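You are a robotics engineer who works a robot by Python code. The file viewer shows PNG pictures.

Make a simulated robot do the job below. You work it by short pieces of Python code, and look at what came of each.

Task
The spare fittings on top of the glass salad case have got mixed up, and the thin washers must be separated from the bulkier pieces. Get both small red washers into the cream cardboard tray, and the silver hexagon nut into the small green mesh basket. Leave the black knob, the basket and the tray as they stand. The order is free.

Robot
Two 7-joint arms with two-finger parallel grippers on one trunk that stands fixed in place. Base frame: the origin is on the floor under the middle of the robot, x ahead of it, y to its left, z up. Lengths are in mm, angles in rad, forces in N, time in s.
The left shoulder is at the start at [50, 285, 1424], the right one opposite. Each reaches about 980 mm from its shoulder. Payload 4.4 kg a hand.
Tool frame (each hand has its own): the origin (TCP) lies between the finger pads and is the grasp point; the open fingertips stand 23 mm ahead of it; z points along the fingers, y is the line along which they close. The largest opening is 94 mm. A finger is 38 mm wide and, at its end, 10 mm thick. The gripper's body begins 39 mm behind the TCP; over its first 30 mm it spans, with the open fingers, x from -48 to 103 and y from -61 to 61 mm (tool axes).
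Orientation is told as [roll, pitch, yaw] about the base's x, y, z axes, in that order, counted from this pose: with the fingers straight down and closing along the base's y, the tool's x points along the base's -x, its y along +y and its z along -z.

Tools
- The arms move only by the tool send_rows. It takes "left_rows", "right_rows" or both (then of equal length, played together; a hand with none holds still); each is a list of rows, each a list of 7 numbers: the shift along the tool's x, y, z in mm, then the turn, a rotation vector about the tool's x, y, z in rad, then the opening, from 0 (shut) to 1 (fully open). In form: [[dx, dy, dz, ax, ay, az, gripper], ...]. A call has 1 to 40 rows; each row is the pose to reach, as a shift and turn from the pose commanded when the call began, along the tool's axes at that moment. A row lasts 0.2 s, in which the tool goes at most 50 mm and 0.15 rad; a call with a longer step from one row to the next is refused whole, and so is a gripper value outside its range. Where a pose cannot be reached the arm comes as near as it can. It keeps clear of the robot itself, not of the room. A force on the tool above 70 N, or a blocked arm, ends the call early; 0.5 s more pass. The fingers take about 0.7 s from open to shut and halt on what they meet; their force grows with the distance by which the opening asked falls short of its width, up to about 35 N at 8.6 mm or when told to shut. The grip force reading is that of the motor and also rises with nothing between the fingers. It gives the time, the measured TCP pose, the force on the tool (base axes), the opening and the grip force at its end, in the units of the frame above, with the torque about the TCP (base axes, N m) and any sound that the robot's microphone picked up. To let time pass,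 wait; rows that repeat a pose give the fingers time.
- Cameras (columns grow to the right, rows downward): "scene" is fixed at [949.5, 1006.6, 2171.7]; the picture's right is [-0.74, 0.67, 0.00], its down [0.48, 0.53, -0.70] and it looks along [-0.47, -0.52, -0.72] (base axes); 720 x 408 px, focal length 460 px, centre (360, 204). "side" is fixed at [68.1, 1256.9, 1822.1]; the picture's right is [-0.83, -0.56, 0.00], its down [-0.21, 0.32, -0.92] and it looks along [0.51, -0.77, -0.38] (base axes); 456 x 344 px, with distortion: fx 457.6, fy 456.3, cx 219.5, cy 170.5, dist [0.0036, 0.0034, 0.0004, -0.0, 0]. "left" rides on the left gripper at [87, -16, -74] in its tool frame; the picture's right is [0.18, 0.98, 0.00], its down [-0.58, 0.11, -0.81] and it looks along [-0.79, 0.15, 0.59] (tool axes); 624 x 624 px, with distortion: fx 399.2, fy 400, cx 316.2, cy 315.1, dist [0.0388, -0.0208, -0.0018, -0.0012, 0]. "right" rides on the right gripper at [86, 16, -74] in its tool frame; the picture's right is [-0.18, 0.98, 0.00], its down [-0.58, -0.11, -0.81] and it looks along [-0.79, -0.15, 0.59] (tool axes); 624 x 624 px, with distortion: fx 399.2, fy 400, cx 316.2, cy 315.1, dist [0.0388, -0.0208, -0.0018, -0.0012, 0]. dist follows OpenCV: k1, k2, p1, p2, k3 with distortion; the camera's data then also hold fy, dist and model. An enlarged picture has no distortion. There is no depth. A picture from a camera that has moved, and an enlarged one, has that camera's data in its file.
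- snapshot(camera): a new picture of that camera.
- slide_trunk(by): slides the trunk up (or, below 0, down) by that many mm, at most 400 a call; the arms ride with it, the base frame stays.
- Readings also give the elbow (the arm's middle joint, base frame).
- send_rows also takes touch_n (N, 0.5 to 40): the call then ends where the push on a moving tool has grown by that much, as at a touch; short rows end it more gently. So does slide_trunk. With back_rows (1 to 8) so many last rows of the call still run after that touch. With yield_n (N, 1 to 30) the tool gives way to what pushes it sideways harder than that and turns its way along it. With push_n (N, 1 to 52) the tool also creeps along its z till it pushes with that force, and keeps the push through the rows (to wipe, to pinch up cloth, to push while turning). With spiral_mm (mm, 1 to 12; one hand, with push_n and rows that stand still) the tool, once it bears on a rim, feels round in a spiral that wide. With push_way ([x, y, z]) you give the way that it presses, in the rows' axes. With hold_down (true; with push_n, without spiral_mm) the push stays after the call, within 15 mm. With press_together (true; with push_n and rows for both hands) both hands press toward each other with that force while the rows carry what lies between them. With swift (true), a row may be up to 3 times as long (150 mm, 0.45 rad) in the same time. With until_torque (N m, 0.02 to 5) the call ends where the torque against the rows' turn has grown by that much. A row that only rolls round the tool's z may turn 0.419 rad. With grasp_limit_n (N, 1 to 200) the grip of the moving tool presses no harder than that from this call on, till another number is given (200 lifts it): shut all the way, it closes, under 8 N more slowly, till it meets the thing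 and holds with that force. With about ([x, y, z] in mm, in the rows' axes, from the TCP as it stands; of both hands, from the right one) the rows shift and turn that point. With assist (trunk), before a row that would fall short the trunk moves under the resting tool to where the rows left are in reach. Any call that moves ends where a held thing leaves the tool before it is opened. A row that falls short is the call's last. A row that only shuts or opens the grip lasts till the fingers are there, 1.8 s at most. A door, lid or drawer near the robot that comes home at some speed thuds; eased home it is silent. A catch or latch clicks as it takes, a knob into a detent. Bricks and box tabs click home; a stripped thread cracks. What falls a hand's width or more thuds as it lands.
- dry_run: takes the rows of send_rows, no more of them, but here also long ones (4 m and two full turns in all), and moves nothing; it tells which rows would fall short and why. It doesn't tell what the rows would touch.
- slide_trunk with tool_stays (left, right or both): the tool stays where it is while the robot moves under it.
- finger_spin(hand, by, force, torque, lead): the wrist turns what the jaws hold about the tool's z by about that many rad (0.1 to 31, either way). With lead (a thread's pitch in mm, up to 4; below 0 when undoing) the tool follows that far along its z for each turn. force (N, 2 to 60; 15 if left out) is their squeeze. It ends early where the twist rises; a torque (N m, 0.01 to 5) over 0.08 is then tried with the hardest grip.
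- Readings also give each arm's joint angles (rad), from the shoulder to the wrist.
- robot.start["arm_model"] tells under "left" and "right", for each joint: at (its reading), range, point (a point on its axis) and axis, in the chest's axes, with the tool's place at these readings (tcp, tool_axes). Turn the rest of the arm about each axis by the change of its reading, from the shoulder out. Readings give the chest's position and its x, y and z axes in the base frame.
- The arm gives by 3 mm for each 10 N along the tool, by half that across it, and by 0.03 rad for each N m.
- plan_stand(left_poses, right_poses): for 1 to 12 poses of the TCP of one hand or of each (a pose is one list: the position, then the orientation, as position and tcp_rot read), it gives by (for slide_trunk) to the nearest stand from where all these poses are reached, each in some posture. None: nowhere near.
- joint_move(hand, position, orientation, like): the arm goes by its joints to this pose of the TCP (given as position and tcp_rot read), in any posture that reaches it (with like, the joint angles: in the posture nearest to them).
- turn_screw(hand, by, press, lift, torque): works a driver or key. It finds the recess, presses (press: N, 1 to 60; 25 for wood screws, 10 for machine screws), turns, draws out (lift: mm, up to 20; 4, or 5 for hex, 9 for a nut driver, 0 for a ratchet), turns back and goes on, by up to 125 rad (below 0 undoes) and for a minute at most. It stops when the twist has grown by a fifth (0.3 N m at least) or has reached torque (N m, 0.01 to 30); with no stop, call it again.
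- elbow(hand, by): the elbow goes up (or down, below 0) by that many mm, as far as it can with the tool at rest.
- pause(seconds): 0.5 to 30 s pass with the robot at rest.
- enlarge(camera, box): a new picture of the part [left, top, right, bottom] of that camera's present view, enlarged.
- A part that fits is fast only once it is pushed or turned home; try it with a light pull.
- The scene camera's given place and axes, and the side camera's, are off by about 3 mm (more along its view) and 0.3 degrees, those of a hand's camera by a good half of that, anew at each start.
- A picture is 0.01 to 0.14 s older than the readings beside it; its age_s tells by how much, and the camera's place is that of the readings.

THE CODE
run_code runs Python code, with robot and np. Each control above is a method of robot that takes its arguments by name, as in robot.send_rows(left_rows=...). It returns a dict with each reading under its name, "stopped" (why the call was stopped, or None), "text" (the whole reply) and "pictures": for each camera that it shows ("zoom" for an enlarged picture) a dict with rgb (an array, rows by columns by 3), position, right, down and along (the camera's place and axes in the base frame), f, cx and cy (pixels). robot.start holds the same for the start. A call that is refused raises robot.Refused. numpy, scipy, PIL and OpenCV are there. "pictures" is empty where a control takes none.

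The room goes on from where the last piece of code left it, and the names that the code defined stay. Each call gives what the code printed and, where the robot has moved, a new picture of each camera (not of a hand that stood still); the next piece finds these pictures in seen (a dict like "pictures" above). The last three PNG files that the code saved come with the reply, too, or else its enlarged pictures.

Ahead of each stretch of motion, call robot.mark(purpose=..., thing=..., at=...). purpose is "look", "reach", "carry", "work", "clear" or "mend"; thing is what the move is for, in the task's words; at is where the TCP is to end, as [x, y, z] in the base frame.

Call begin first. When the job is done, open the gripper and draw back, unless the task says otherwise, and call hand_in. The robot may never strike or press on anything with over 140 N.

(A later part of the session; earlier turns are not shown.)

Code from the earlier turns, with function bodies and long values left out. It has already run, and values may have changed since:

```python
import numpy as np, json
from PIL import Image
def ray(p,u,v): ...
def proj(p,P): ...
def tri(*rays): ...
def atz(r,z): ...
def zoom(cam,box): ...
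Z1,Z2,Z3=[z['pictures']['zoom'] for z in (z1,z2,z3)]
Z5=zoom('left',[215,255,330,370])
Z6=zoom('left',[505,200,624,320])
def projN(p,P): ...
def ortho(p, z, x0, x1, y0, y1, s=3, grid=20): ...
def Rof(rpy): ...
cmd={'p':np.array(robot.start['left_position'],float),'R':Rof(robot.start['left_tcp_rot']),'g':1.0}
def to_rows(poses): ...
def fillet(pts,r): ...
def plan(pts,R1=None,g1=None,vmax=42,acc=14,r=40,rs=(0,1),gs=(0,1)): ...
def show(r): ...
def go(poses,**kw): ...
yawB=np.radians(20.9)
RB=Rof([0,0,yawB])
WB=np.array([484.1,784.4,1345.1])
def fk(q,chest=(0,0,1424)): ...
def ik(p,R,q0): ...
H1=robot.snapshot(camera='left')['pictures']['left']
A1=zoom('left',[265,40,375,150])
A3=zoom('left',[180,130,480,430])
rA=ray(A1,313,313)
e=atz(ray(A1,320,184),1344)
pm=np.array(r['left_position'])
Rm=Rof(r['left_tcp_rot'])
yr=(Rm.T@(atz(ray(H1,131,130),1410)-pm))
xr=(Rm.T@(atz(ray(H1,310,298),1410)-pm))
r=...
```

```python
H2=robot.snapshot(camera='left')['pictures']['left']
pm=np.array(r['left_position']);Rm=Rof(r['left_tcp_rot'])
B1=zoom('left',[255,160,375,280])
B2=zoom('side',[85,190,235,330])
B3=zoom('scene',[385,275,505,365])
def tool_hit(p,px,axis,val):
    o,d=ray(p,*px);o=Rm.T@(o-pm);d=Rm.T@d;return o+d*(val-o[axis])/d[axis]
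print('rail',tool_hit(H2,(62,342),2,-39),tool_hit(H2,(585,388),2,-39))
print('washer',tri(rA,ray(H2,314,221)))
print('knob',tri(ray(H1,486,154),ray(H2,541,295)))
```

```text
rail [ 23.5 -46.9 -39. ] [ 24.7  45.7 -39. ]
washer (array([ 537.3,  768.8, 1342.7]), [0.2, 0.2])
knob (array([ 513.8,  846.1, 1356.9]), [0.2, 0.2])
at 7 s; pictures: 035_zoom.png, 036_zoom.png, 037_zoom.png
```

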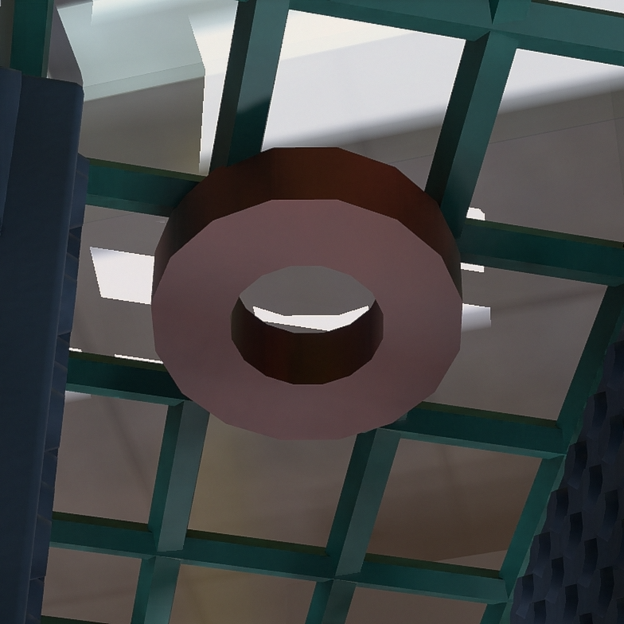

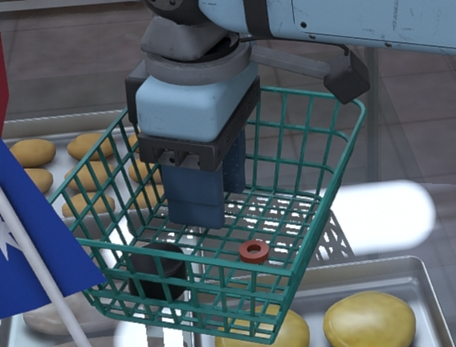

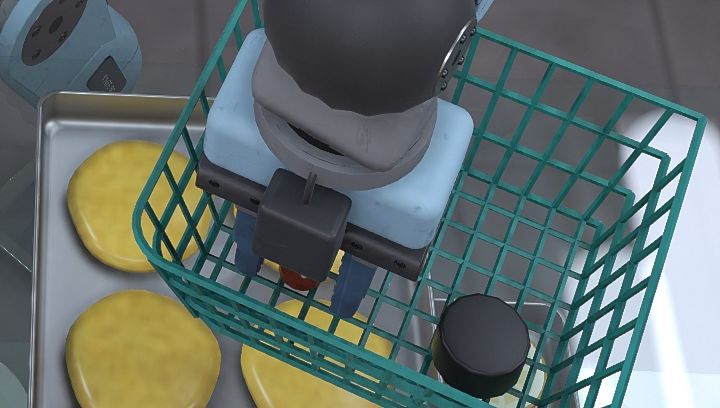

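```python
U=np.array([np.cos(yawB),np.sin(yawB),0]);V=np.array([-np.sin(yawB),np.cos(yawB),0]);Zv=np.array([0,0,1.])
cmd['R']=RB
def go(poses,**kw):
    r=robot.send_rows(left_rows=to_rows(poses),**kw)
    if r['stopped']:
        pm=np.array(r['left_position'],float);k=int(np.argmin([np.linalg.norm(p[0]-pm) for p in poses]))
        cmd.update(p=pm,R=poses[k][1],g=poses[k][2])
    else: cmd.update(p=np.array(poses[-1][0],float),R=poses[-1][1],g=poses[-1][2])
    show(r);print('cmd',cmd['p'],[l for l in r['text'].splitlines() if 'sound' in l or 'heard' in l or 'short' in l]);return r
p0=cmd['p'].copy();g=52/94
steps=[(3,1),(7,1),(10,.5),(10.5,-1),(10.5,-2.5),(10.5,-4),(10.5,-5.5),(10.5,-7)]+[(10.5,-z) for z in np.arange(8,15,1.)]
r=go([(p0+V*a+Zv*b,RB,g) for a,b in steps],touch_n=2.5)
```

```text
{'stopped': "stopped in row 10 (left hand): the force on the tool changed by as much as was asked; the commanded pose now lies on the row's line, as far along as the tool got", 'time_s': 9.4, 'left_position': [532.0, 780.1, 1364.9], 'left_tcp_rot': [-0.003, -0.002, 0.364], 'left_ft_force': [0.1, 0.5, 0.0], 'left_wrist_torque': [-0.04, -0.02, 0.06], 'left_gripper_width': 51.9, 'left_grasp_force': 0.1, 'left_elbow': [149.3, 668.1, 1555.3], 'left_joint angles': [-0.522, 1.957, 0.316, 1.203, -1.171, 1.477, -3.005], 'chest position': [0.1, -1.0, 1423.9]}
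cmd [ 532.   780.1 1364.9] []
at 9 s; pictures: scene, left, side
```

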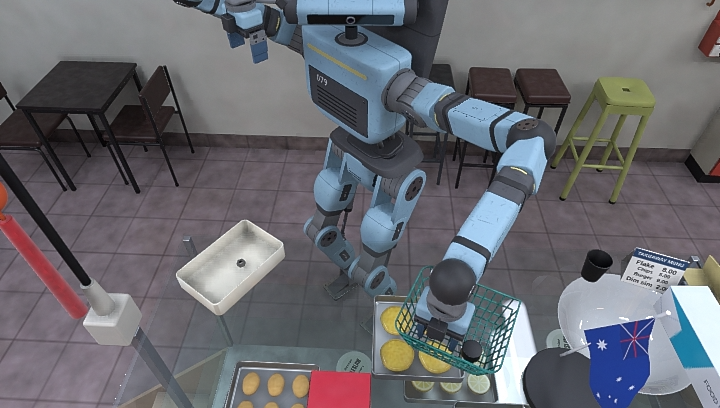

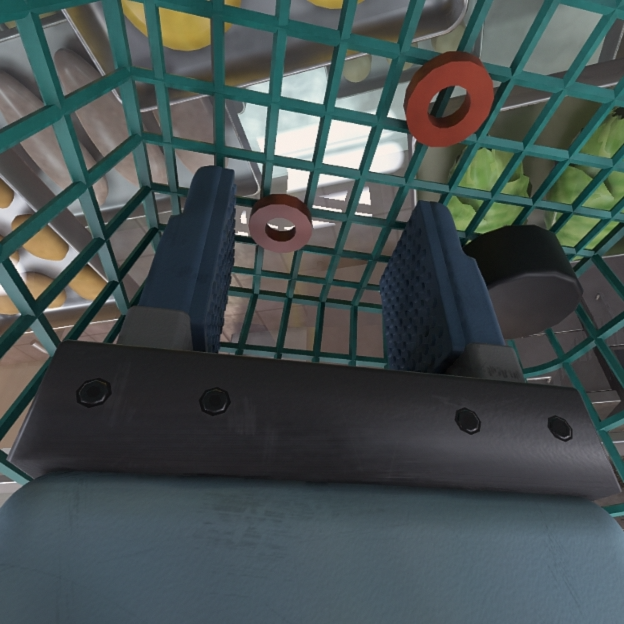

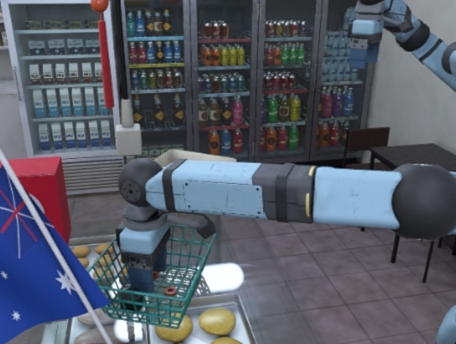

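```python
H3=robot.snapshot(camera='left')['pictures']['left']
pm=np.array(r['left_position']);Rm=Rof(r['left_tcp_rot'])
C1=zoom('left',[185,145,325,285])
C2=zoom('side',[95,200,225,320])
C3=zoom('scene',[385,275,505,365])
print('washer',tri(rA,ray(H3,281,230)),tri(ray(H2,314,221),ray(H3,281,230)))
print(Rm.T@(np.array(H3['position'])-pm))
im=np.array(Image.fromarray(C2['rgb']).resize((912,694),Image.LANCZOS))
for sy in (-1,1):
    for x in (19,-19):
        print(sy,x,proj(C1,pm+Rm@[x,sy*26,23]))
Image.fromarray(C1['rgb']).save('c1.png');Image.fromarray(im).save('c2.png');Image.fromarray(np.vstack([B3['rgb'],C3['rgb']])).save('c3.png')
print(atz(ray(Z1,551,145),1411),atz(ray(B3,705,118),1411))
```

```text
washer (array([ 537.8,  769.9, 1341. ]), [0.5, 0.5]) (array([ 547.8,  774.9, 1328.7]), [0.1, 0.1])
[ 85.5 -16.  -73.4]
-1 19 [219.5  93.8]
-1 -19 [208.4 523.6]
1 19 [1031.4  225.4]
1 -19 [853.7 605.3]
[ 397.4  858.1 1411. ] [ 396.7  858.2 1411. ]
at 9 s; pictures: c1.png, c2.png, c3.png
```

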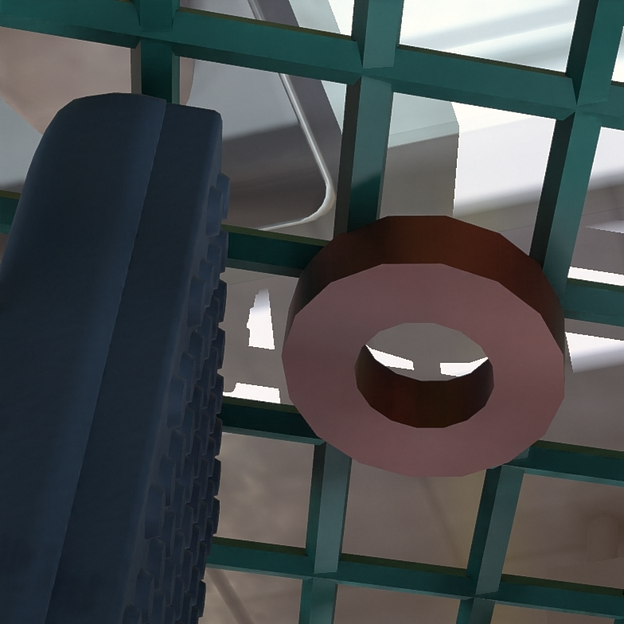

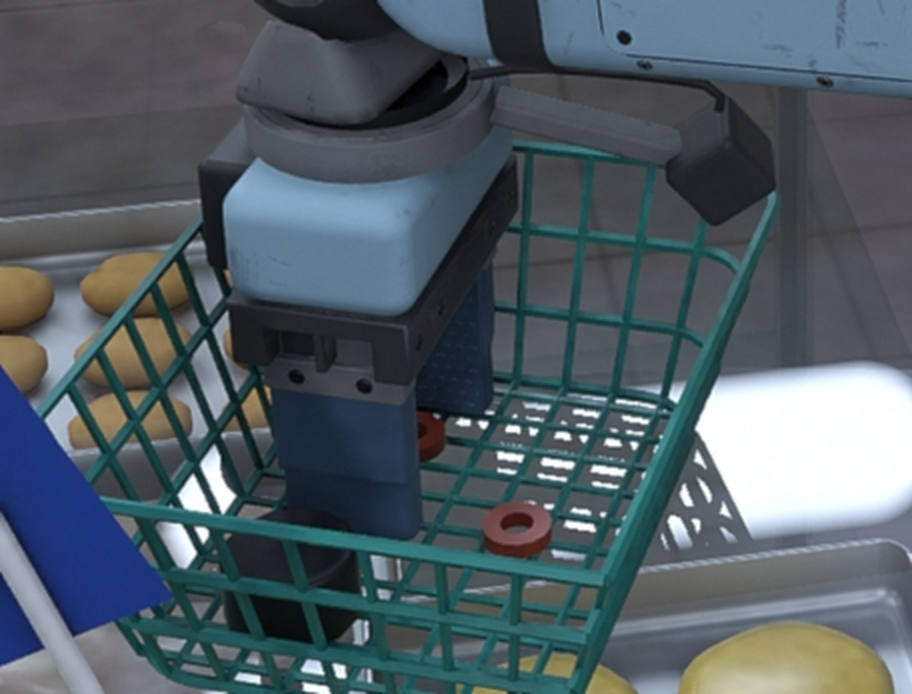

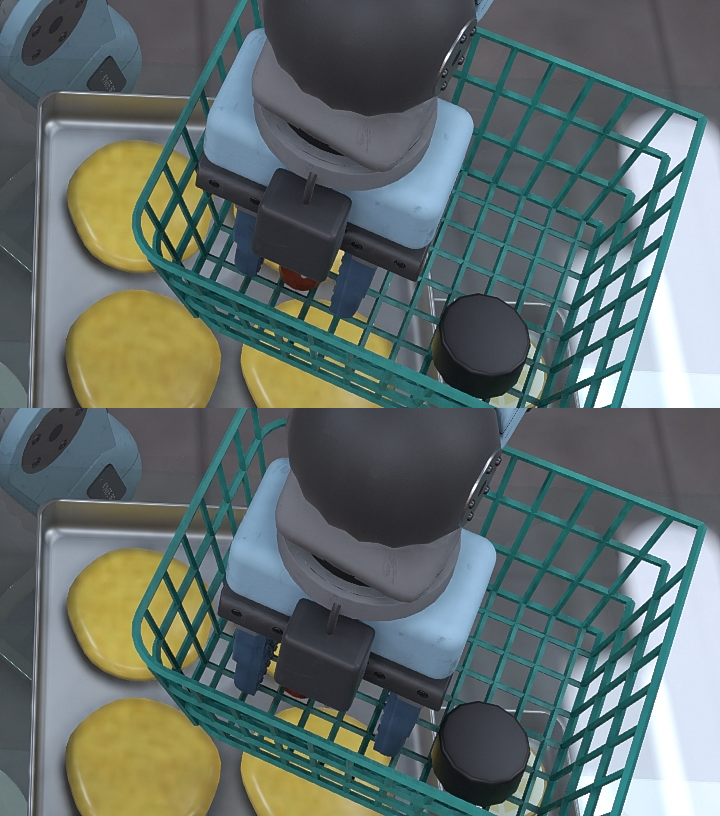

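```python
p0=cmd['p'].copy();g=52/94
steps=[(2,.8),(5,.8),(7,0),(7,-1)]+[(7,-z) for z in np.arange(2,9.5,1.)]
r=go([(p0-U*a+Zv*b,RB,g) for a,b in steps],touch_n=3)
```

```text
{'stopped': "stopped in row 9 (left hand): the force on the tool changed by as much as was asked; the commanded pose now lies on the row's line, as far along as the tool got", 'time_s': 11.7, 'left_position': [526.5, 777.8, 1361.8], 'left_tcp_rot': [-0.003, 0.0, 0.364], 'left_ft_force': [0.9, 0.1, 0.3], 'left_wrist_torque': [0.02, 0.01, 0.0], 'left_gripper_width': 51.9, 'left_grasp_force': 0.1, 'left_elbow': [144.5, 674.1, 1551.2], 'left_joint angles': [-0.487, 1.936, 0.298, 1.234, -1.192, 1.482, -2.99], 'chest position': [0.1, -0.9, 1423.9]}
cmd [ 526.5  777.8 1361.8] []
at 12 s; pictures: scene, left, side
```

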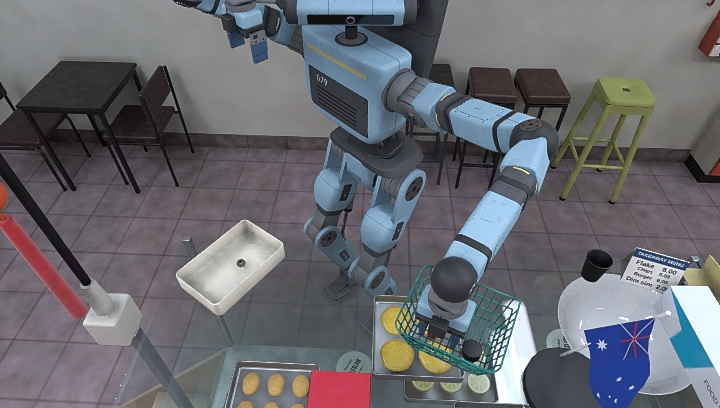

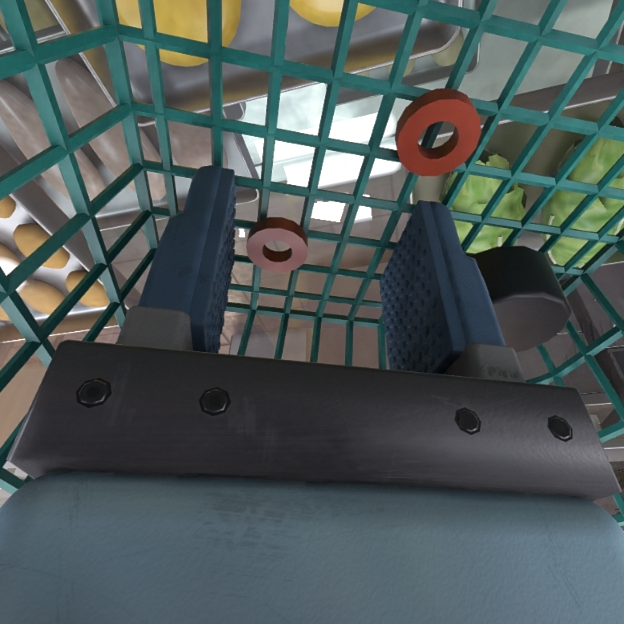

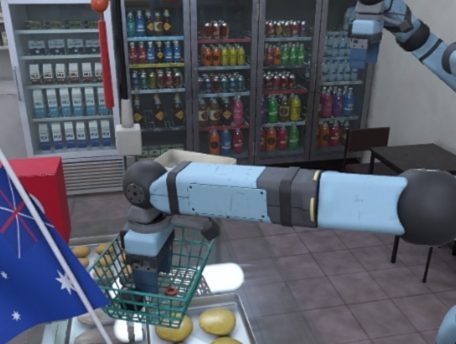

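```python
r=go([(cmd['p'].copy(),RB,0.0)],grasp_limit_n=15)
D1=zoom('left',[220,160,400,340])
```

```text
{'stopped': None, 'time_s': 13.8, 'left_position': [526.3, 777.9, 1362.0], 'left_tcp_rot': [-0.003, 0.0, 0.364], 'left_ft_force': [0.4, 0.9, -0.2], 'left_wrist_torque': [0.02, -0.01, 0.03], 'left_gripper_width': 18.9, 'left_grasp_force': 13.2, 'left_elbow': [140.9, 675.3, 1552.1], 'left_joint angles': [-0.485, 1.936, 0.298, 1.234, -1.192, 1.482, -2.99], 'chest position': [0.1, -0.9, 1423.9]}
cmd [ 526.5  777.8 1361.8] []
at 14 s; pictures: scene, left, side, 047_zoom.png
```

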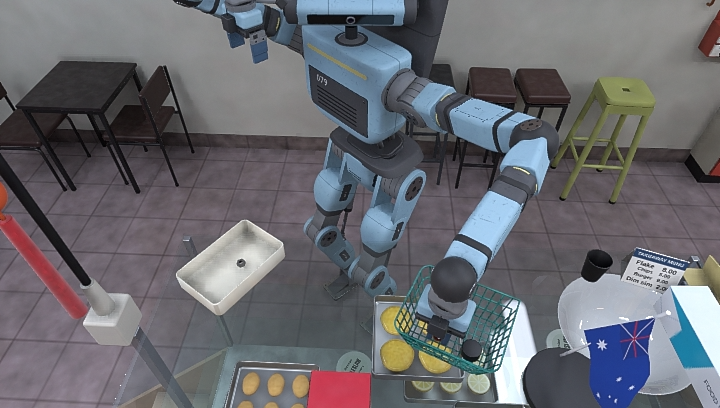

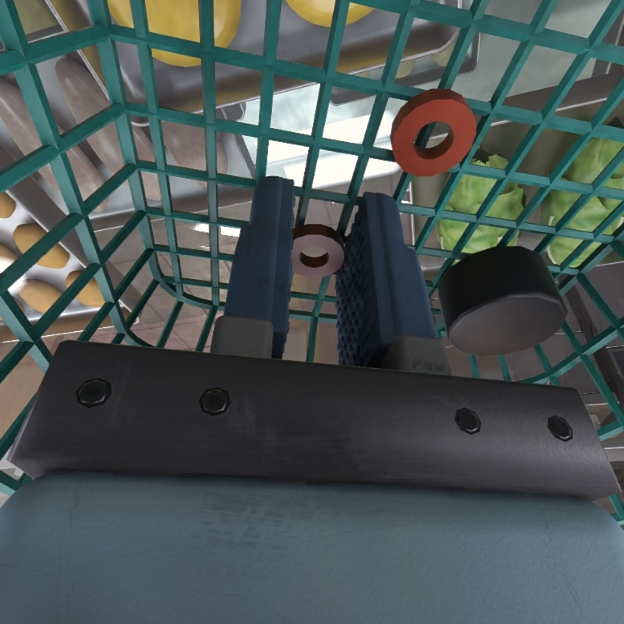

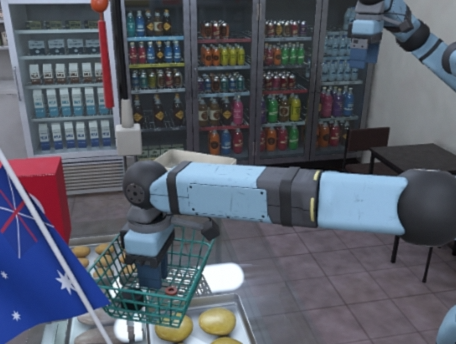

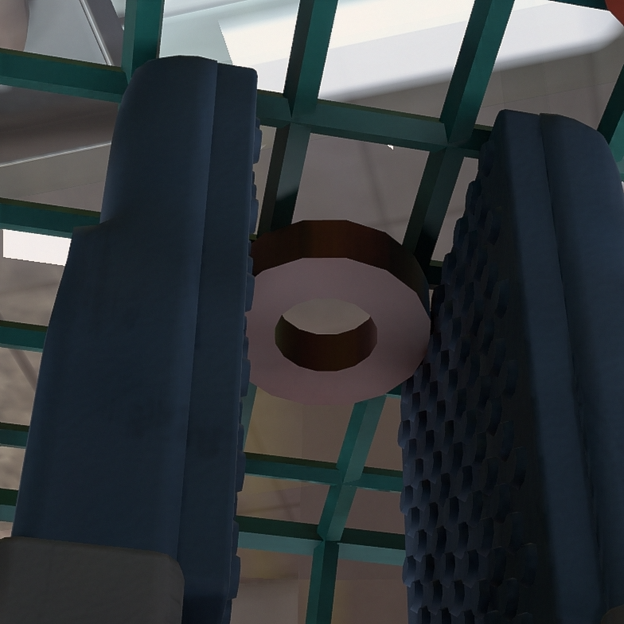

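```python
a=ortho(Z2,1380,620,880,270,480,s=3);b=ortho(Z5,1380,620,880,270,480,s=3)
Image.fromarray(np.hstack([a,b])).save('t1.png')
vs=np.array([atz(ray(Z5,*px),1346) for px in [(301,265),(316,249),(346,249),(362,265),(347.5,281.5),(317,281.5)]])
c=vs.mean(0);print(c,[(round(np.degrees(np.arctan2(*(v-c)[1::-1]))%60,1),round(np.linalg.norm(v-c),1)) for v in vs])
for t in (7,8,9,10): print(t,proj(Z5,vs[1]-[0,0,t]))
TA=np.array([0.983,0.183,0]);TL=np.array([-0.183,0.983,0]);T0=np.array([648.5,353.3,0])
D1p=T0+36*TA-20*TL;print(D1p)
RN=Rof([0,0,np.radians(40)])
P=plan([cmd['p']+[0,0,115],[D1p[0],D1p[1],1465],[D1p[0],D1p[1],1370]],None,None,r=45,acc=10)
print(len(P))
print(robot.dry_run(left_rows=to_rows(P+[([D1p[0],D1p[1],1361],RB,0),([D1p[0],D1p[1],1390],RB,.4),([725,367,1390],RN,.4),([725,367,1362],RN,.4),([725,367,1470],RN,.4),([520,770,1470],RB,.4)]))['text'])
```

```text
[ 723.4  368.2 1346. ] [(np.float64(39.8), np.float64(9.9)), (np.float64(37.5), np.float64(9.5)), (np.float64(38.6), np.float64(10.0)), (np.float64(41.5), np.float64(9.8)), (np.float64(38.2), np.float64(9.7)), (np.float64(38.3), np.float64(10.2))]
7 [317.2 231.8]
8 [317.4 229.4]
9 [317.6 227. ]
10 [317.8 224.6]
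[687.5 340.2   0. ]
20
every row is in reach
at 14 s; pictures: scene, side, t1.png
```

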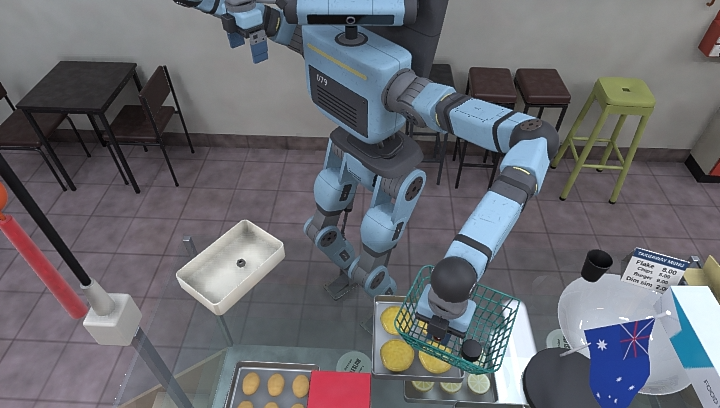

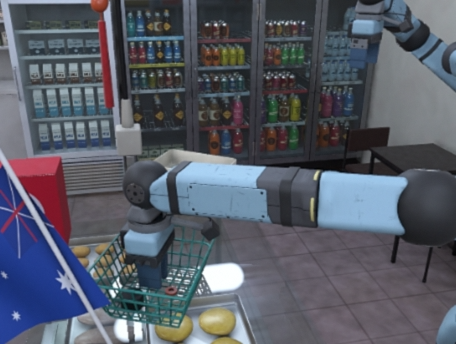

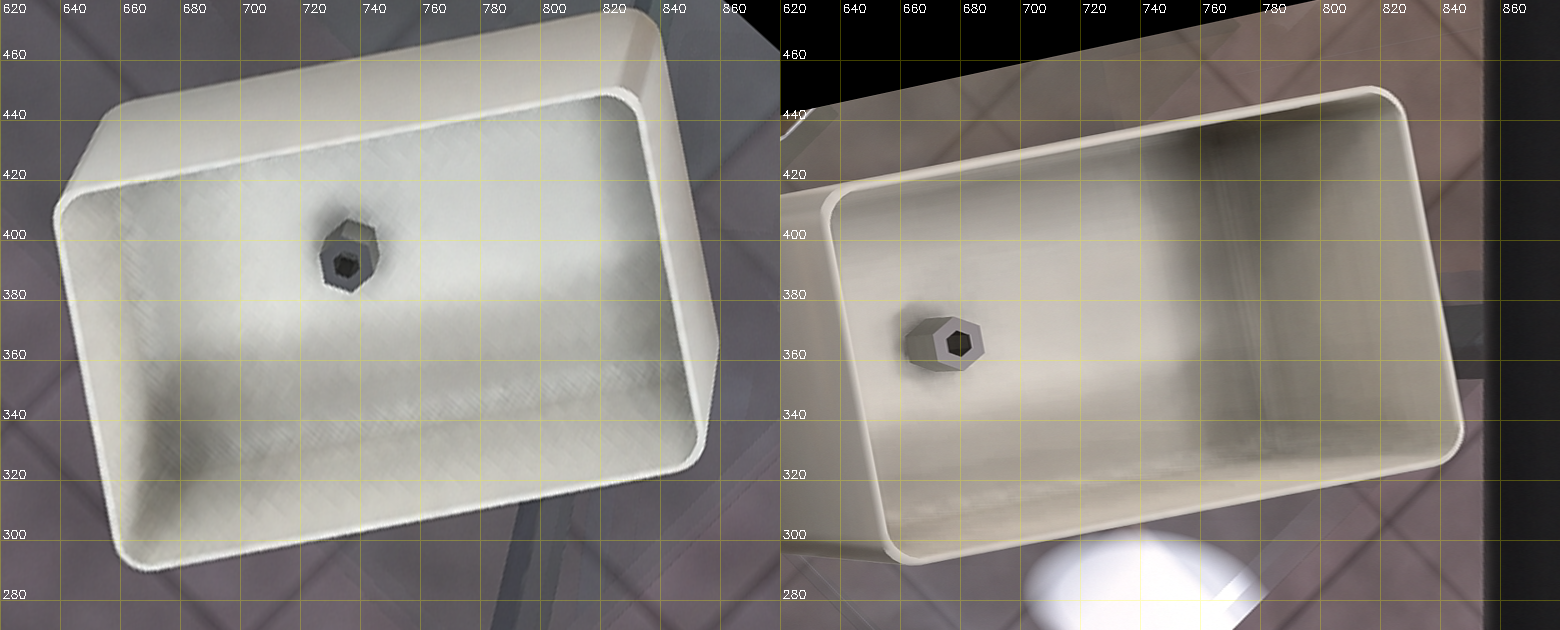

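```python
robot.mark(purpose='carry',thing='first small red washer into the cream cardboard tray',at=[float(D1p[0]),float(D1p[1]),1361.0])
r=go(P)
if not r['stopped'] and r['left_gripper_width']>15:
    p0=cmd['p'].copy()
    r=go([(p0-Zv*z,RB,0.) for z in [2,4,5.5]+list(np.arange(7,15,1.))],touch_n=3)
```

```text
{'stopped': None, 'time_s': 18.2, 'left_position': [687.0, 339.0, 1369.0], 'left_tcp_rot': [-0.001, -0.002, 0.366], 'left_ft_force': [0.8, 0.5, 0.5], 'left_wrist_torque': [-0.01, 0.02, -0.01], 'left_gripper_width': 18.9, 'left_grasp_force': 13.2, 'left_elbow': [338.9, 518.8, 1619.1], 'left_joint angles': [-0.939, 2.517, 0.794, 1.417, -1.004, 1.326, -2.257], 'chest position': [0.1, -0.8, 1423.5]}
cmd [ 687.5  340.2 1370. ] []
{'stopped': "stopped in row 7 (left hand): the force on the tool changed by as much as was asked; the commanded pose now lies on the row's line, as far along as the tool got", 'time_s': 20.1, 'left_position': [688.4, 339.4, 1362.0], 'left_tcp_rot': [-0.001, -0.002, 0.366], 'left_ft_force': [-1.0, 0.0, 0.8], 'left_wrist_torque': [0.0, 0.01, 0.0], 'left_gripper_width': 18.9, 'left_grasp_force': 13.0, 'left_elbow': [340.9, 520.9, 1613.8], 'left_joint angles': [-0.948, 2.517, 0.791, 1.421, -1.007, 1.312, -2.255], 'chest position': [-1.4, 0.1, 1422.9]}
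cmd [ 688.4  339.4 1362. ] []
at 20 s; pictures: scene, left, side
```

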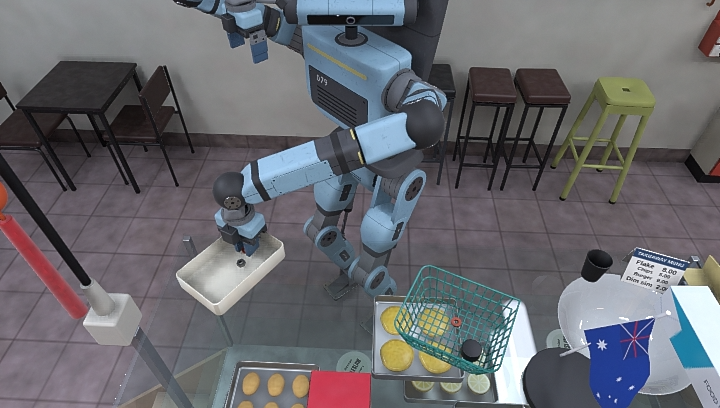

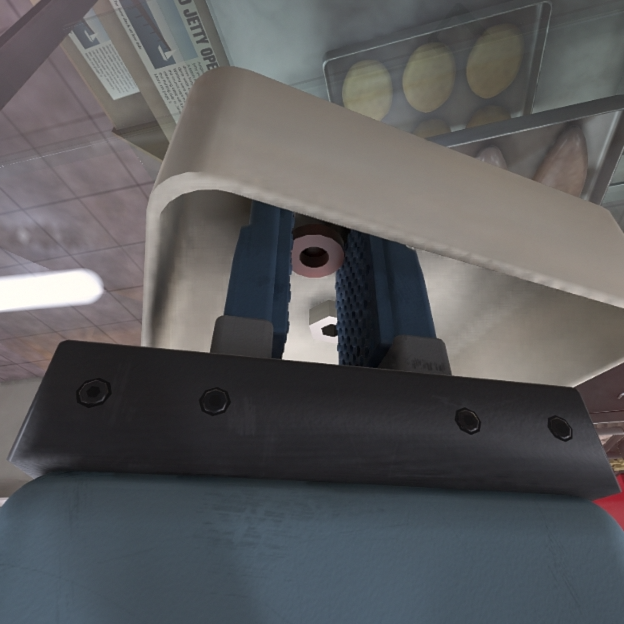

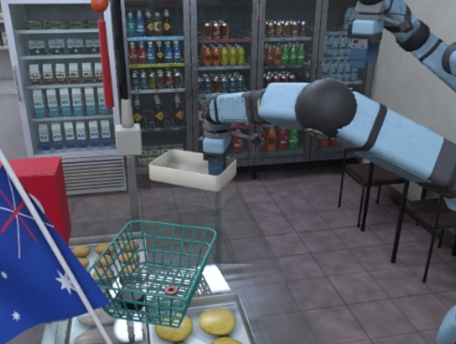

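```python
H4=seen['left']
print(tri(ray(H4,329.5,330),ray(Z2,397,193)),atz(ray(H4,329.5,330),1348))
robot.mark(purpose='clear',thing='first small red washer',at=[688.4,339.4,1362.0])
g=33/94
r=go([(cmd['p'].copy(),RB,g)])
RN=Rof([0,0,np.radians(39)])
robot.mark(purpose='reach',thing='silver hexagon nut',at=[724.0,368.0,1363.5])
P=plan([cmd['p']+[0,0,24],[722,366.5,1386],[724,368,1378]],RN,g,vmax=14,acc=6,r=16,rs=(.15,.95))
print(len(P))
r=go(P)
E1=zoom('left',[240,120,390,270])
```

```text
(array([ 724.6,  366.9, 1346. ]), [1.6, 1.6]) [ 720.5  365.9 1348. ]
{'stopped': None, 'time_s': 20.6, 'left_position': [688.5, 339.4, 1362.0], 'left_tcp_rot': [-0.001, -0.002, 0.366], 'left_ft_force': [-0.2, 0.4, 0.1], 'left_wrist_torque': [0.0, 0.01, 0.0], 'left_gripper_width': 33.1, 'left_grasp_force': 0.1, 'left_elbow': [340.9, 520.9, 1613.8], 'left_joint angles': [-0.948, 2.517, 0.791, 1.421, -1.007, 1.312, -2.255], 'chest position': [-1.3, 0.1, 1422.9]}
cmd [ 688.4  339.4 1362. ] []
7
{'stopped': None, 'time_s': 22.3, 'left_position': [724.2, 368.9, 1377.8], 'left_tcp_rot': [-0.003, -0.001, 0.684], 'left_ft_force': [-0.2, 0.4, 0.9], 'left_wrist_torque': [0.01, -0.01, 0.0], 'left_gripper_width': 33.1, 'left_grasp_force': 0.0, 'left_elbow': [353.1, 502.9, 1614.2], 'left_joint angles': [-0.967, 2.564, 0.752, 1.25, -0.939, 1.349, -2.068], 'chest position': [-1.2, 0.1, 1423.0]}
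cmd [ 724.  368. 1378.] []
at 22 s; pictures: scene, left, side, 056_zoom.png
```

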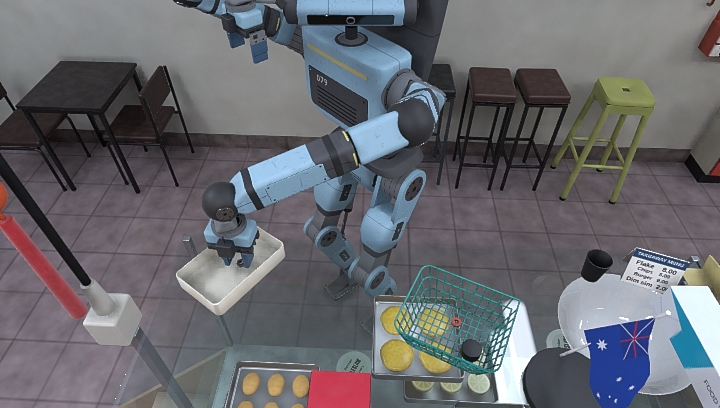

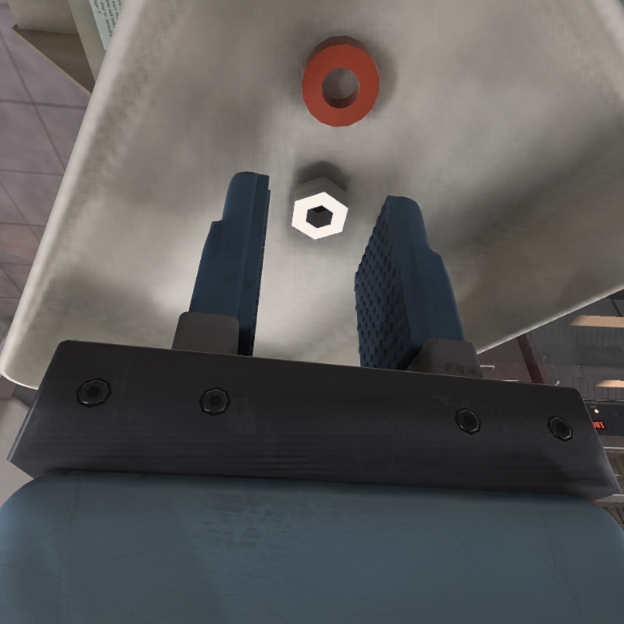

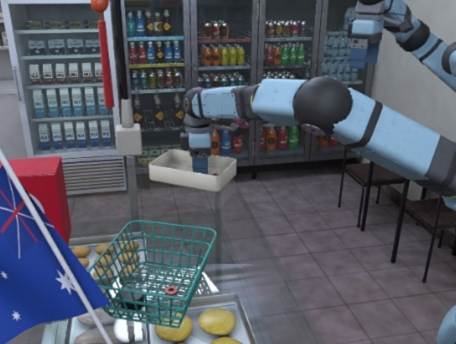

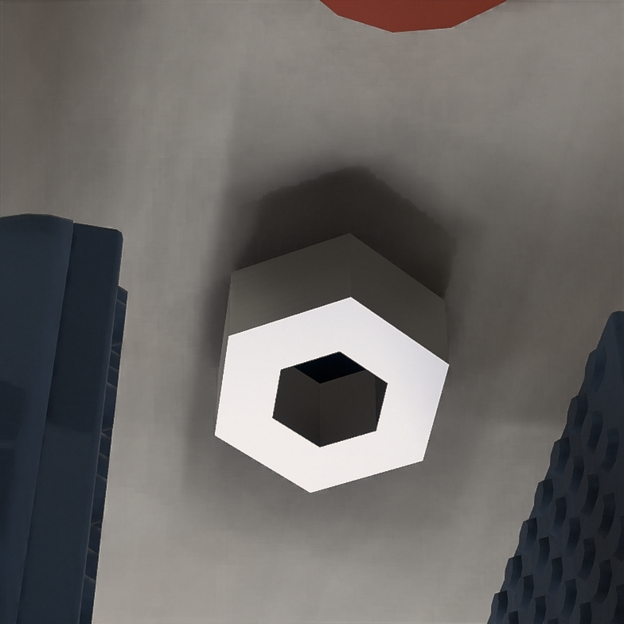

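```python
pm=np.array(r['left_position']);Rm=Rof(r['left_tcp_rot'])
for z in (1345,1347):
    vs=np.array([atz(ray(E1,*px),z) for px in [(229,336),(351,297),(449,365),(423,461),(310,492),(215,436)]])
    c=vs.mean(0);print(c,Rm.T@(c-pm),[(float(round(np.degrees(np.arctan2(*(v-c)[1::-1]))%60,1)),float(round(np.linalg.norm(v-c),1))) for v in vs])
for t in (7,8,9): print(t,proj(E1,vs[1]-[0,0,t]))
print('washer in tray',atz(ray(seen['left'],340,88),1344))
F1=zoom('scene',[385,255,535,385]);F3=zoom('side',[80,210,225,335])
```

```text
[ 724.3  370.2 1345. ] [-0.9  1.  32.8] [(40.7, 10.2), (40.8, 10.2), (40.6, 10.1), (40.7, 10.2), (40.6, 10.1), (41.1, 10.2)]
[ 723.3  368.9 1347. ] [ 0.7  0.7 30.8] [(40.7, 10.0), (40.8, 10.0), (40.6, 9.9), (40.7, 10.0), (40.6, 9.9), (41.1, 10.0)]
7 [349.9 240.6]
8 [349.7 232.9]
9 [349.6 225.2]
washer in tray [ 694.4  342.6 1344. ]
at 22 s; pictures: 058_zoom.png, 059_zoom.png
```

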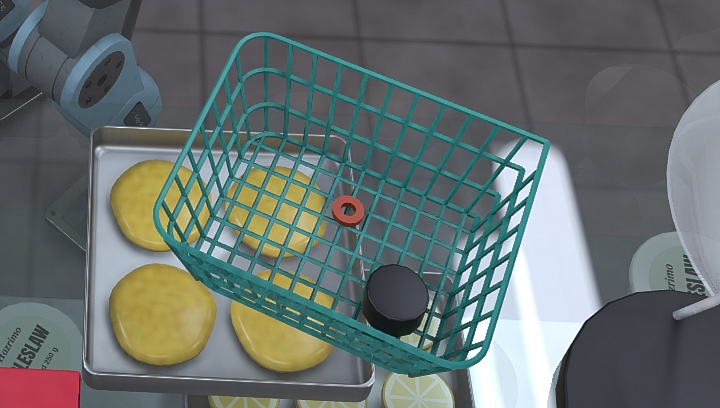

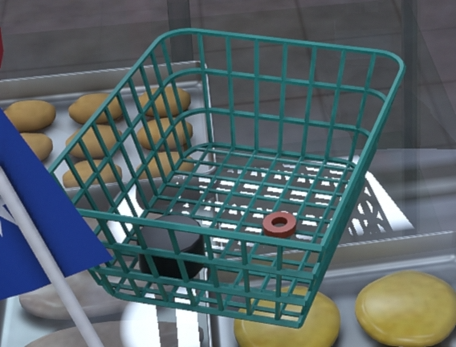

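```python
RN=Rof([0,0,np.radians(40.5)])
r=go(plan([[723.6,368.4,1363.8]],RN,None,vmax=6,acc=4),touch_n=5)
if not r['stopped']:
    r=go([(cmd['p'].copy(),RN,0.0)],grasp_limit_n=15)
```

```text
{'stopped': None, 'time_s': 23.5, 'left_position': [722.6, 368.9, 1363.7], 'left_tcp_rot': [0.0, 0.0, 0.706], 'left_ft_force': [0.3, -0.3, -0.3], 'left_wrist_torque': [-0.02, 0.01, -0.01], 'left_gripper_width': 33.1, 'left_grasp_force': 0.0, 'left_elbow': [356.9, 504.3, 1609.5], 'left_joint angles': [-0.977, 2.564, 0.742, 1.26, -0.942, 1.325, -2.042], 'chest position': [-1.3, 0.1, 1423.0]}
cmd [ 723.6  368.4 1363.8] []
{'stopped': None, 'time_s': 24.9, 'left_position': [722.6, 369.1, 1363.5], 'left_tcp_rot': [0.0, 0.0, 0.706], 'left_ft_force': [0.3, -0.5, 0.2], 'left_wrist_torque': [0.0, 0.04, -0.01], 'left_gripper_width': 18.8, 'left_grasp_force': 12.7, 'left_elbow': [356.9, 504.3, 1609.5], 'left_joint angles': [-0.977, 2.564, 0.742, 1.26, -0.942, 1.325, -2.042], 'chest position': [-1.3, 0.1, 1423.0]}
cmd [ 723.6  368.4 1363.8] []
at 25 s; pictures: scene, left, side
```

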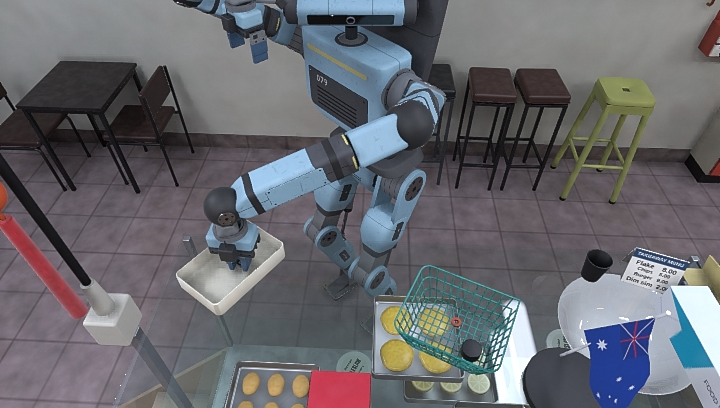

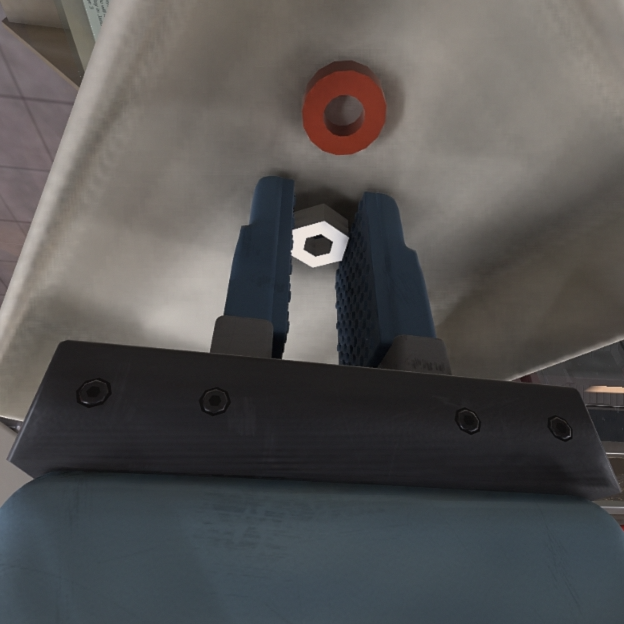

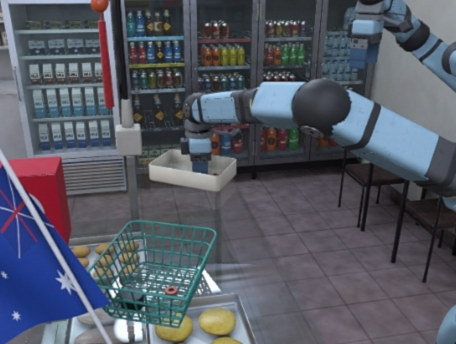

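```python
Np=np.array([523.6,783.0,0])
P=plan([cmd['p']+[0,0,100],[Np[0],Np[1],1478],[Np[0],Np[1],1374]],RB,None,r=45,acc=10,rs=(.1,.7))
d=robot.dry_run(left_rows=to_rows(P));print(d['text'])
assert 'every row is in reach' in d['text']
robot.mark(purpose='carry',thing='silver hexagon nut into the green mesh basket',at=[523.6,783.0,1363.0])
r=go(P)
if not r['stopped'] and r['left_gripper_width']>14:
    p0=cmd['p'].copy()
    r=go([(p0-Zv*z,RB,0.) for z in [2.5,5,7,8.5]+list(np.arange(9.5,17,1.))],touch_n=3)
```

```text
every row is in reach
{'stopped': None, 'time_s': 29.4, 'left_position': [520.7, 782.3, 1373.3], 'left_tcp_rot': [0.001, -0.002, 0.366], 'left_ft_force': [-0.5, 0.4, -0.5], 'left_wrist_torque': [0.05, 0.01, -0.02], 'left_gripper_width': 18.8, 'left_grasp_force': 12.6, 'left_elbow': [134.0, 688.7, 1515.1], 'left_joint angles': [-0.604, 1.84, 0.586, 1.223, -1.351, 1.613, -2.965], 'chest position': [-1.3, 0.1, 1423.0]}
cmd [ 523.6  783.  1374. ] []
{'stopped': "stopped in row 9 (left hand): the force on the tool changed by as much as was asked; the commanded pose now lies on the row's line, as far along as the tool got", 'time_s': 31.8, 'left_position': [522.6, 781.2, 1363.6], 'left_tcp_rot': [0.001, -0.002, 0.366], 'left_ft_force': [-1.0, -0.3, 0.6], 'left_wrist_torque': [-0.02, -0.02, 0.02], 'left_gripper_width': 18.8, 'left_grasp_force': 13.3, 'left_elbow': [134.1, 687.6, 1513.7], 'left_joint angles': [-0.616, 1.838, 0.578, 1.225, -1.349, 1.593, -2.967], 'chest position': [-1.4, 0.1, 1422.9]}
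cmd [ 522.6  781.2 1363.6] []
at 32 s; pictures: scene, left, side
```

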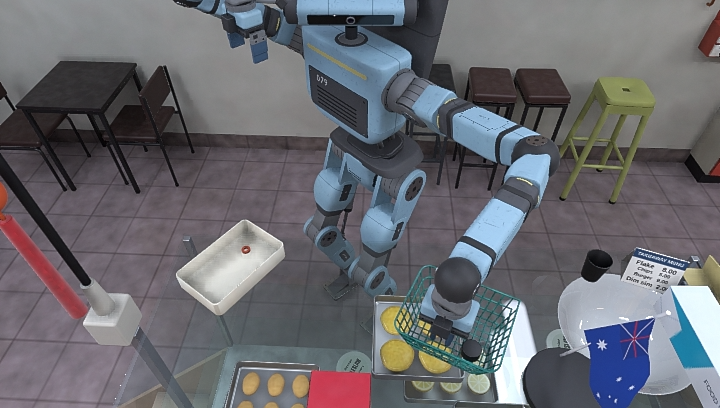

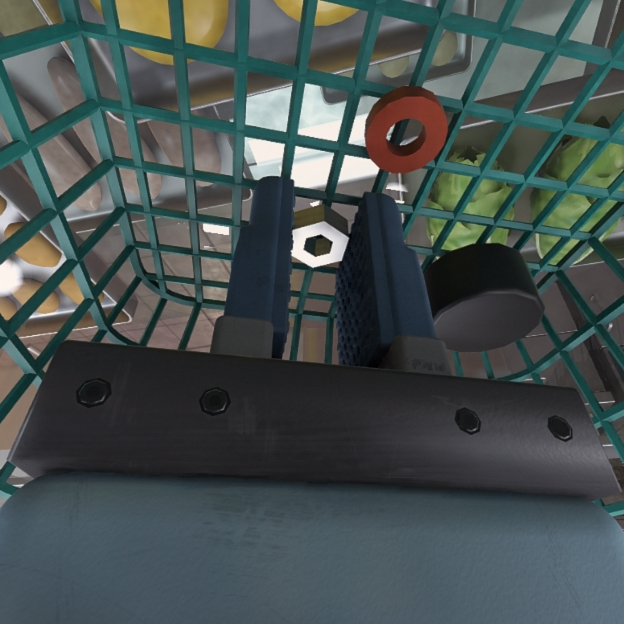

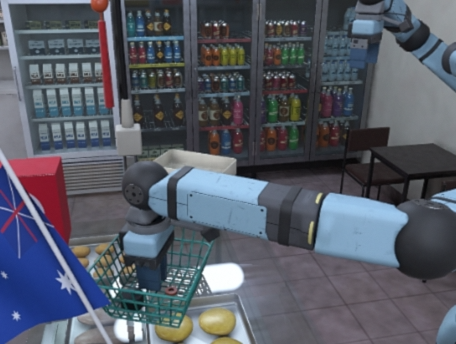

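```python
H5=seen['left']
WB2=atz(ray(H5,406,134),1344);print(WB2,atz(ray(F1,348.5,208.5),1343))
assert np.linalg.norm(WB2[:2]-WB[:2])<5
robot.mark(purpose='clear',thing='silver hexagon nut',at=[522.6,781.2,1363.6])
g=33/94
r=go([(cmd['p'].copy(),RB,g)])
T=WB2+U*1.0
robot.mark(purpose='reach',thing='second small red washer',at=[float(T[0]),float(T[1]),1362.3])
P=plan([cmd['p']+[0,0,22],[T[0]+2,T[1],1385],[T[0],T[1],1374]],RB,g,vmax=14,acc=6,r=15)
r=go(P)
```

```text
[ 481.   782.8 1344. ] [ 484.5  784.4 1343. ]
{'stopped': None, 'time_s': 32.5, 'left_position': [522.6, 781.2, 1363.6], 'left_tcp_rot': [0.001, -0.002, 0.366], 'left_ft_force': [0.2, -0.2, -0.9], 'left_wrist_torque': [0.0, -0.01, 0.0], 'left_gripper_width': 32.9, 'left_grasp_force': 0.1, 'left_elbow': [134.1, 687.6, 1513.7], 'left_joint angles': [-0.616, 1.836, 0.578, 1.227, -1.349, 1.593, -2.967], 'chest position': [-1.3, 0.1, 1423.0]}
cmd [ 522.6  781.2 1363.6] []
{'stopped': None, 'time_s': 34.2, 'left_position': [481.1, 784.4, 1373.5], 'left_tcp_rot': [0.0, 0.001, 0.368], 'left_ft_force': [0.0, 0.0, -0.7], 'left_wrist_torque': [0.0, 0.0, -0.03], 'left_gripper_width': 32.9, 'left_grasp_force': 0.0, 'left_elbow': [94.0, 699.0, 1478.8], 'left_joint angles': [-0.44, 1.709, 0.559, 1.333, -1.475, 1.71, -2.939], 'chest position': [-1.3, 0.3, 1423.0]}
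cmd [ 481.9  783.2 1374. ] []
at 34 s; pictures: scene, left, side
```

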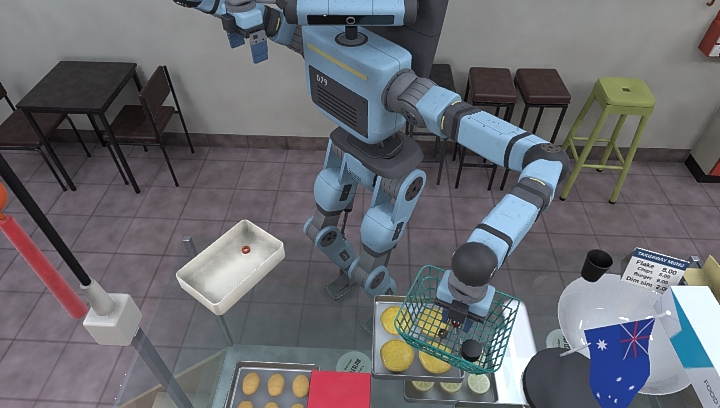

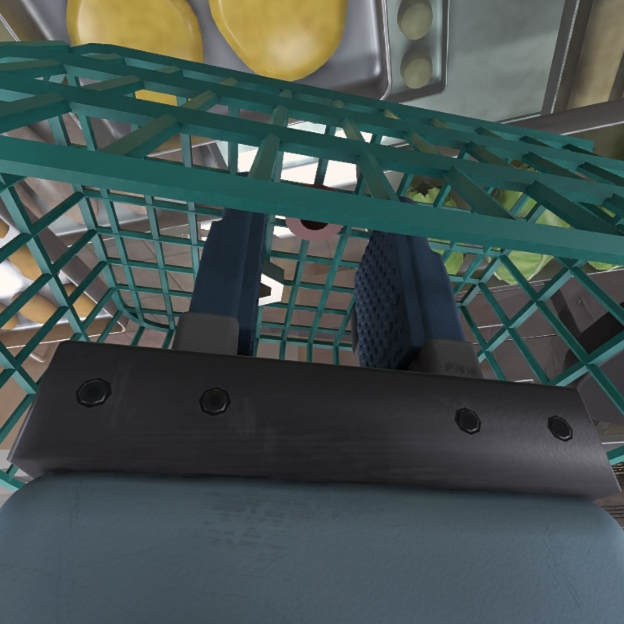

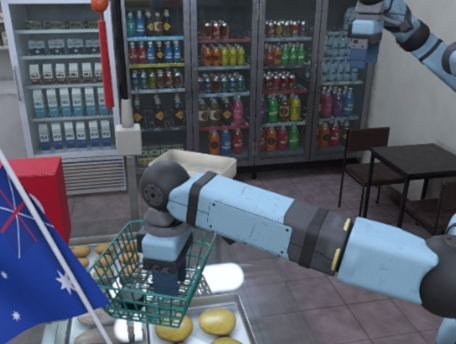

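```python
pm=np.array(r['left_position']);w=atz(ray(seen['left'],313.5,216),1344);e=w-pm;print(w,e@U,e@V)
p0=cmd['p'].copy();sh=V*(e@V)+U*1.5
zs=[2.5,5,7,8.5]+list(np.arange(10,18,1.))
r=go([(p0+sh*min(1,(i+1)/2)-Zv*z,RB,33/94) for i,z in enumerate(zs)],touch_n=3)
if r['stopped'] and r['left_position'][2]<1363:
    r=go([(cmd['p']+Zv*0.2,RB,0.0)],grasp_limit_n=15)
```

```text
[ 480.3  782.4 1344. ] -1.5054543941498895 -1.563098571457595
{'stopped': "stopped in row 10 (left hand): the force on the tool changed by as much as was asked; the commanded pose now lies on the row's line, as far along as the tool got", 'time_s': 36.8, 'left_position': [483.9, 784.9, 1361.7], 'left_tcp_rot': [0.0, -0.001, 0.366], 'left_ft_force': [-0.1, 0.0, -1.1], 'left_wrist_torque': [-0.01, -0.01, 0.0], 'left_gripper_width': 32.9, 'left_grasp_force': 0.1, 'left_elbow': [95.3, 701.1, 1476.6], 'left_joint angles': [-0.454, 1.709, 0.545, 1.335, -1.471, 1.684, -2.937], 'chest position': [-1.3, 0.1, 1422.9]}
cmd [ 483.9  784.9 1361.7] []
{'stopped': None, 'time_s': 38.1, 'left_position': [483.8, 784.8, 1361.9], 'left_tcp_rot': [0.0, -0.001, 0.366], 'left_ft_force': [-0.1, 0.4, -0.7], 'left_wrist_torque': [-0.02, 0.03, 0.02], 'left_gripper_width': 19.0, 'left_grasp_force': 12.9, 'left_elbow': [95.3, 701.1, 1476.6], 'left_joint angles': [-0.452, 1.707, 0.546, 1.337, -1.471, 1.686, -2.937], 'chest position': [-1.3, 0.1, 1423.0]}
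cmd [ 483.9  784.9 1361.9] []
at 38 s; pictures: scene, left, side
```

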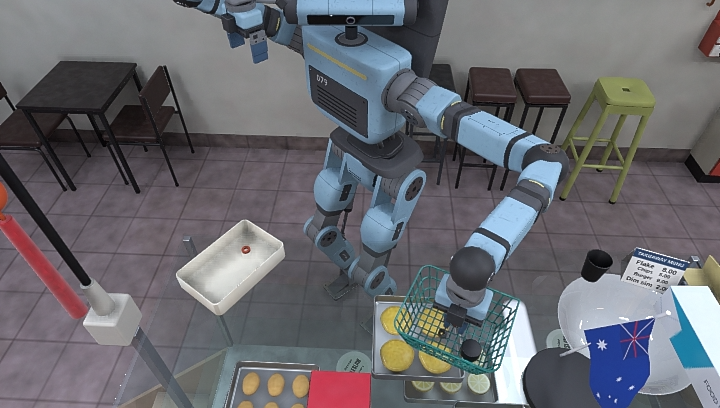

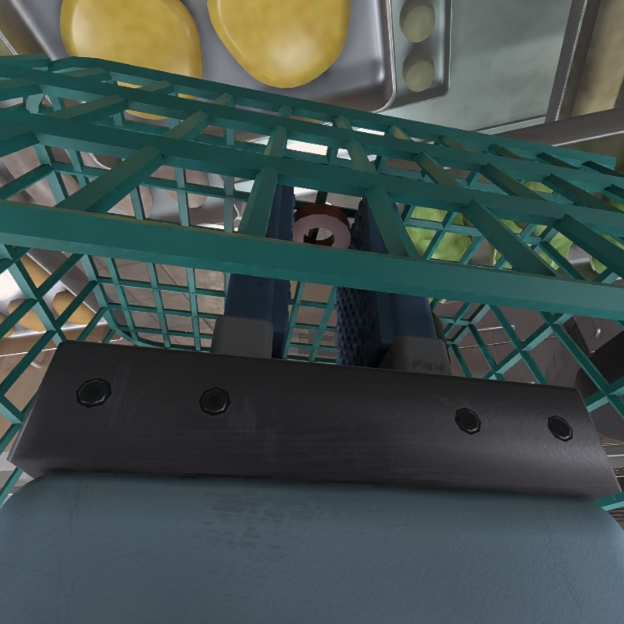

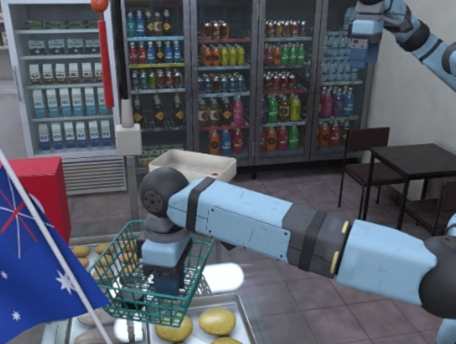

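```python
Dp=np.array([727,380,0.])
P=plan([cmd['p']+[0,0,115],[Dp[0],Dp[1],1465],[Dp[0],Dp[1],1372]],RB,None,r=45,acc=10)
d=robot.dry_run(left_rows=to_rows(P+[([Dp[0],Dp[1],1360],RB,0.)]));print(d['text'])
assert 'every row is in reach' in d['text']
robot.mark(purpose='carry',thing='second small red washer into the cream cardboard tray',at=[727.0,380.0,1362.0])
r=go(P)
if not r['stopped'] and r['left_gripper_width']>14:
    p0=cmd['p'].copy()
    r=go([(p0-Zv*z,RB,0.) for z in [2.5,5,7,8.5]+list(np.arange(9.5,17,1.))],touch_n=3)
```

```text
every row is in reach
{'stopped': None, 'time_s': 42.6, 'left_position': [727.1, 378.9, 1371.8], 'left_tcp_rot': [0.002, 0.0, 0.368], 'left_ft_force': [-0.2, 0.7, -0.4], 'left_wrist_torque': [-0.01, -0.01, 0.03], 'left_gripper_width': 19.0, 'left_grasp_force': 13.2, 'left_elbow': [356.5, 511.0, 1604.8], 'left_joint angles': [-1.0, 2.538, 0.799, 1.23, -0.986, 1.372, -2.389], 'chest position': [-1.4, 0.5, 1423.0]}
cmd [ 727.  380. 1372.] []
{'stopped': "stopped in row 8 (left hand): the force on the tool changed by as much as was asked; the commanded pose now lies on the row's line, as far along as the tool got", 'time_s': 44.8, 'left_position': [727.7, 378.8, 1362.1], 'left_tcp_rot': [-0.001, -0.001, 0.365], 'left_ft_force': [-0.4, 0.2, 0.2], 'left_wrist_torque': [-0.01, 0.0, -0.02], 'left_gripper_width': 19.0, 'left_grasp_force': 13.2, 'left_elbow': [354.5, 509.5, 1597.6], 'left_joint angles': [-1.011, 2.538, 0.794, 1.237, -0.99, 1.354, -2.388], 'chest position': [-1.3, 0.1, 1422.9]}
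cmd [ 727.7  378.8 1362.1] []
at 45 s; pictures: scene, left, side
```

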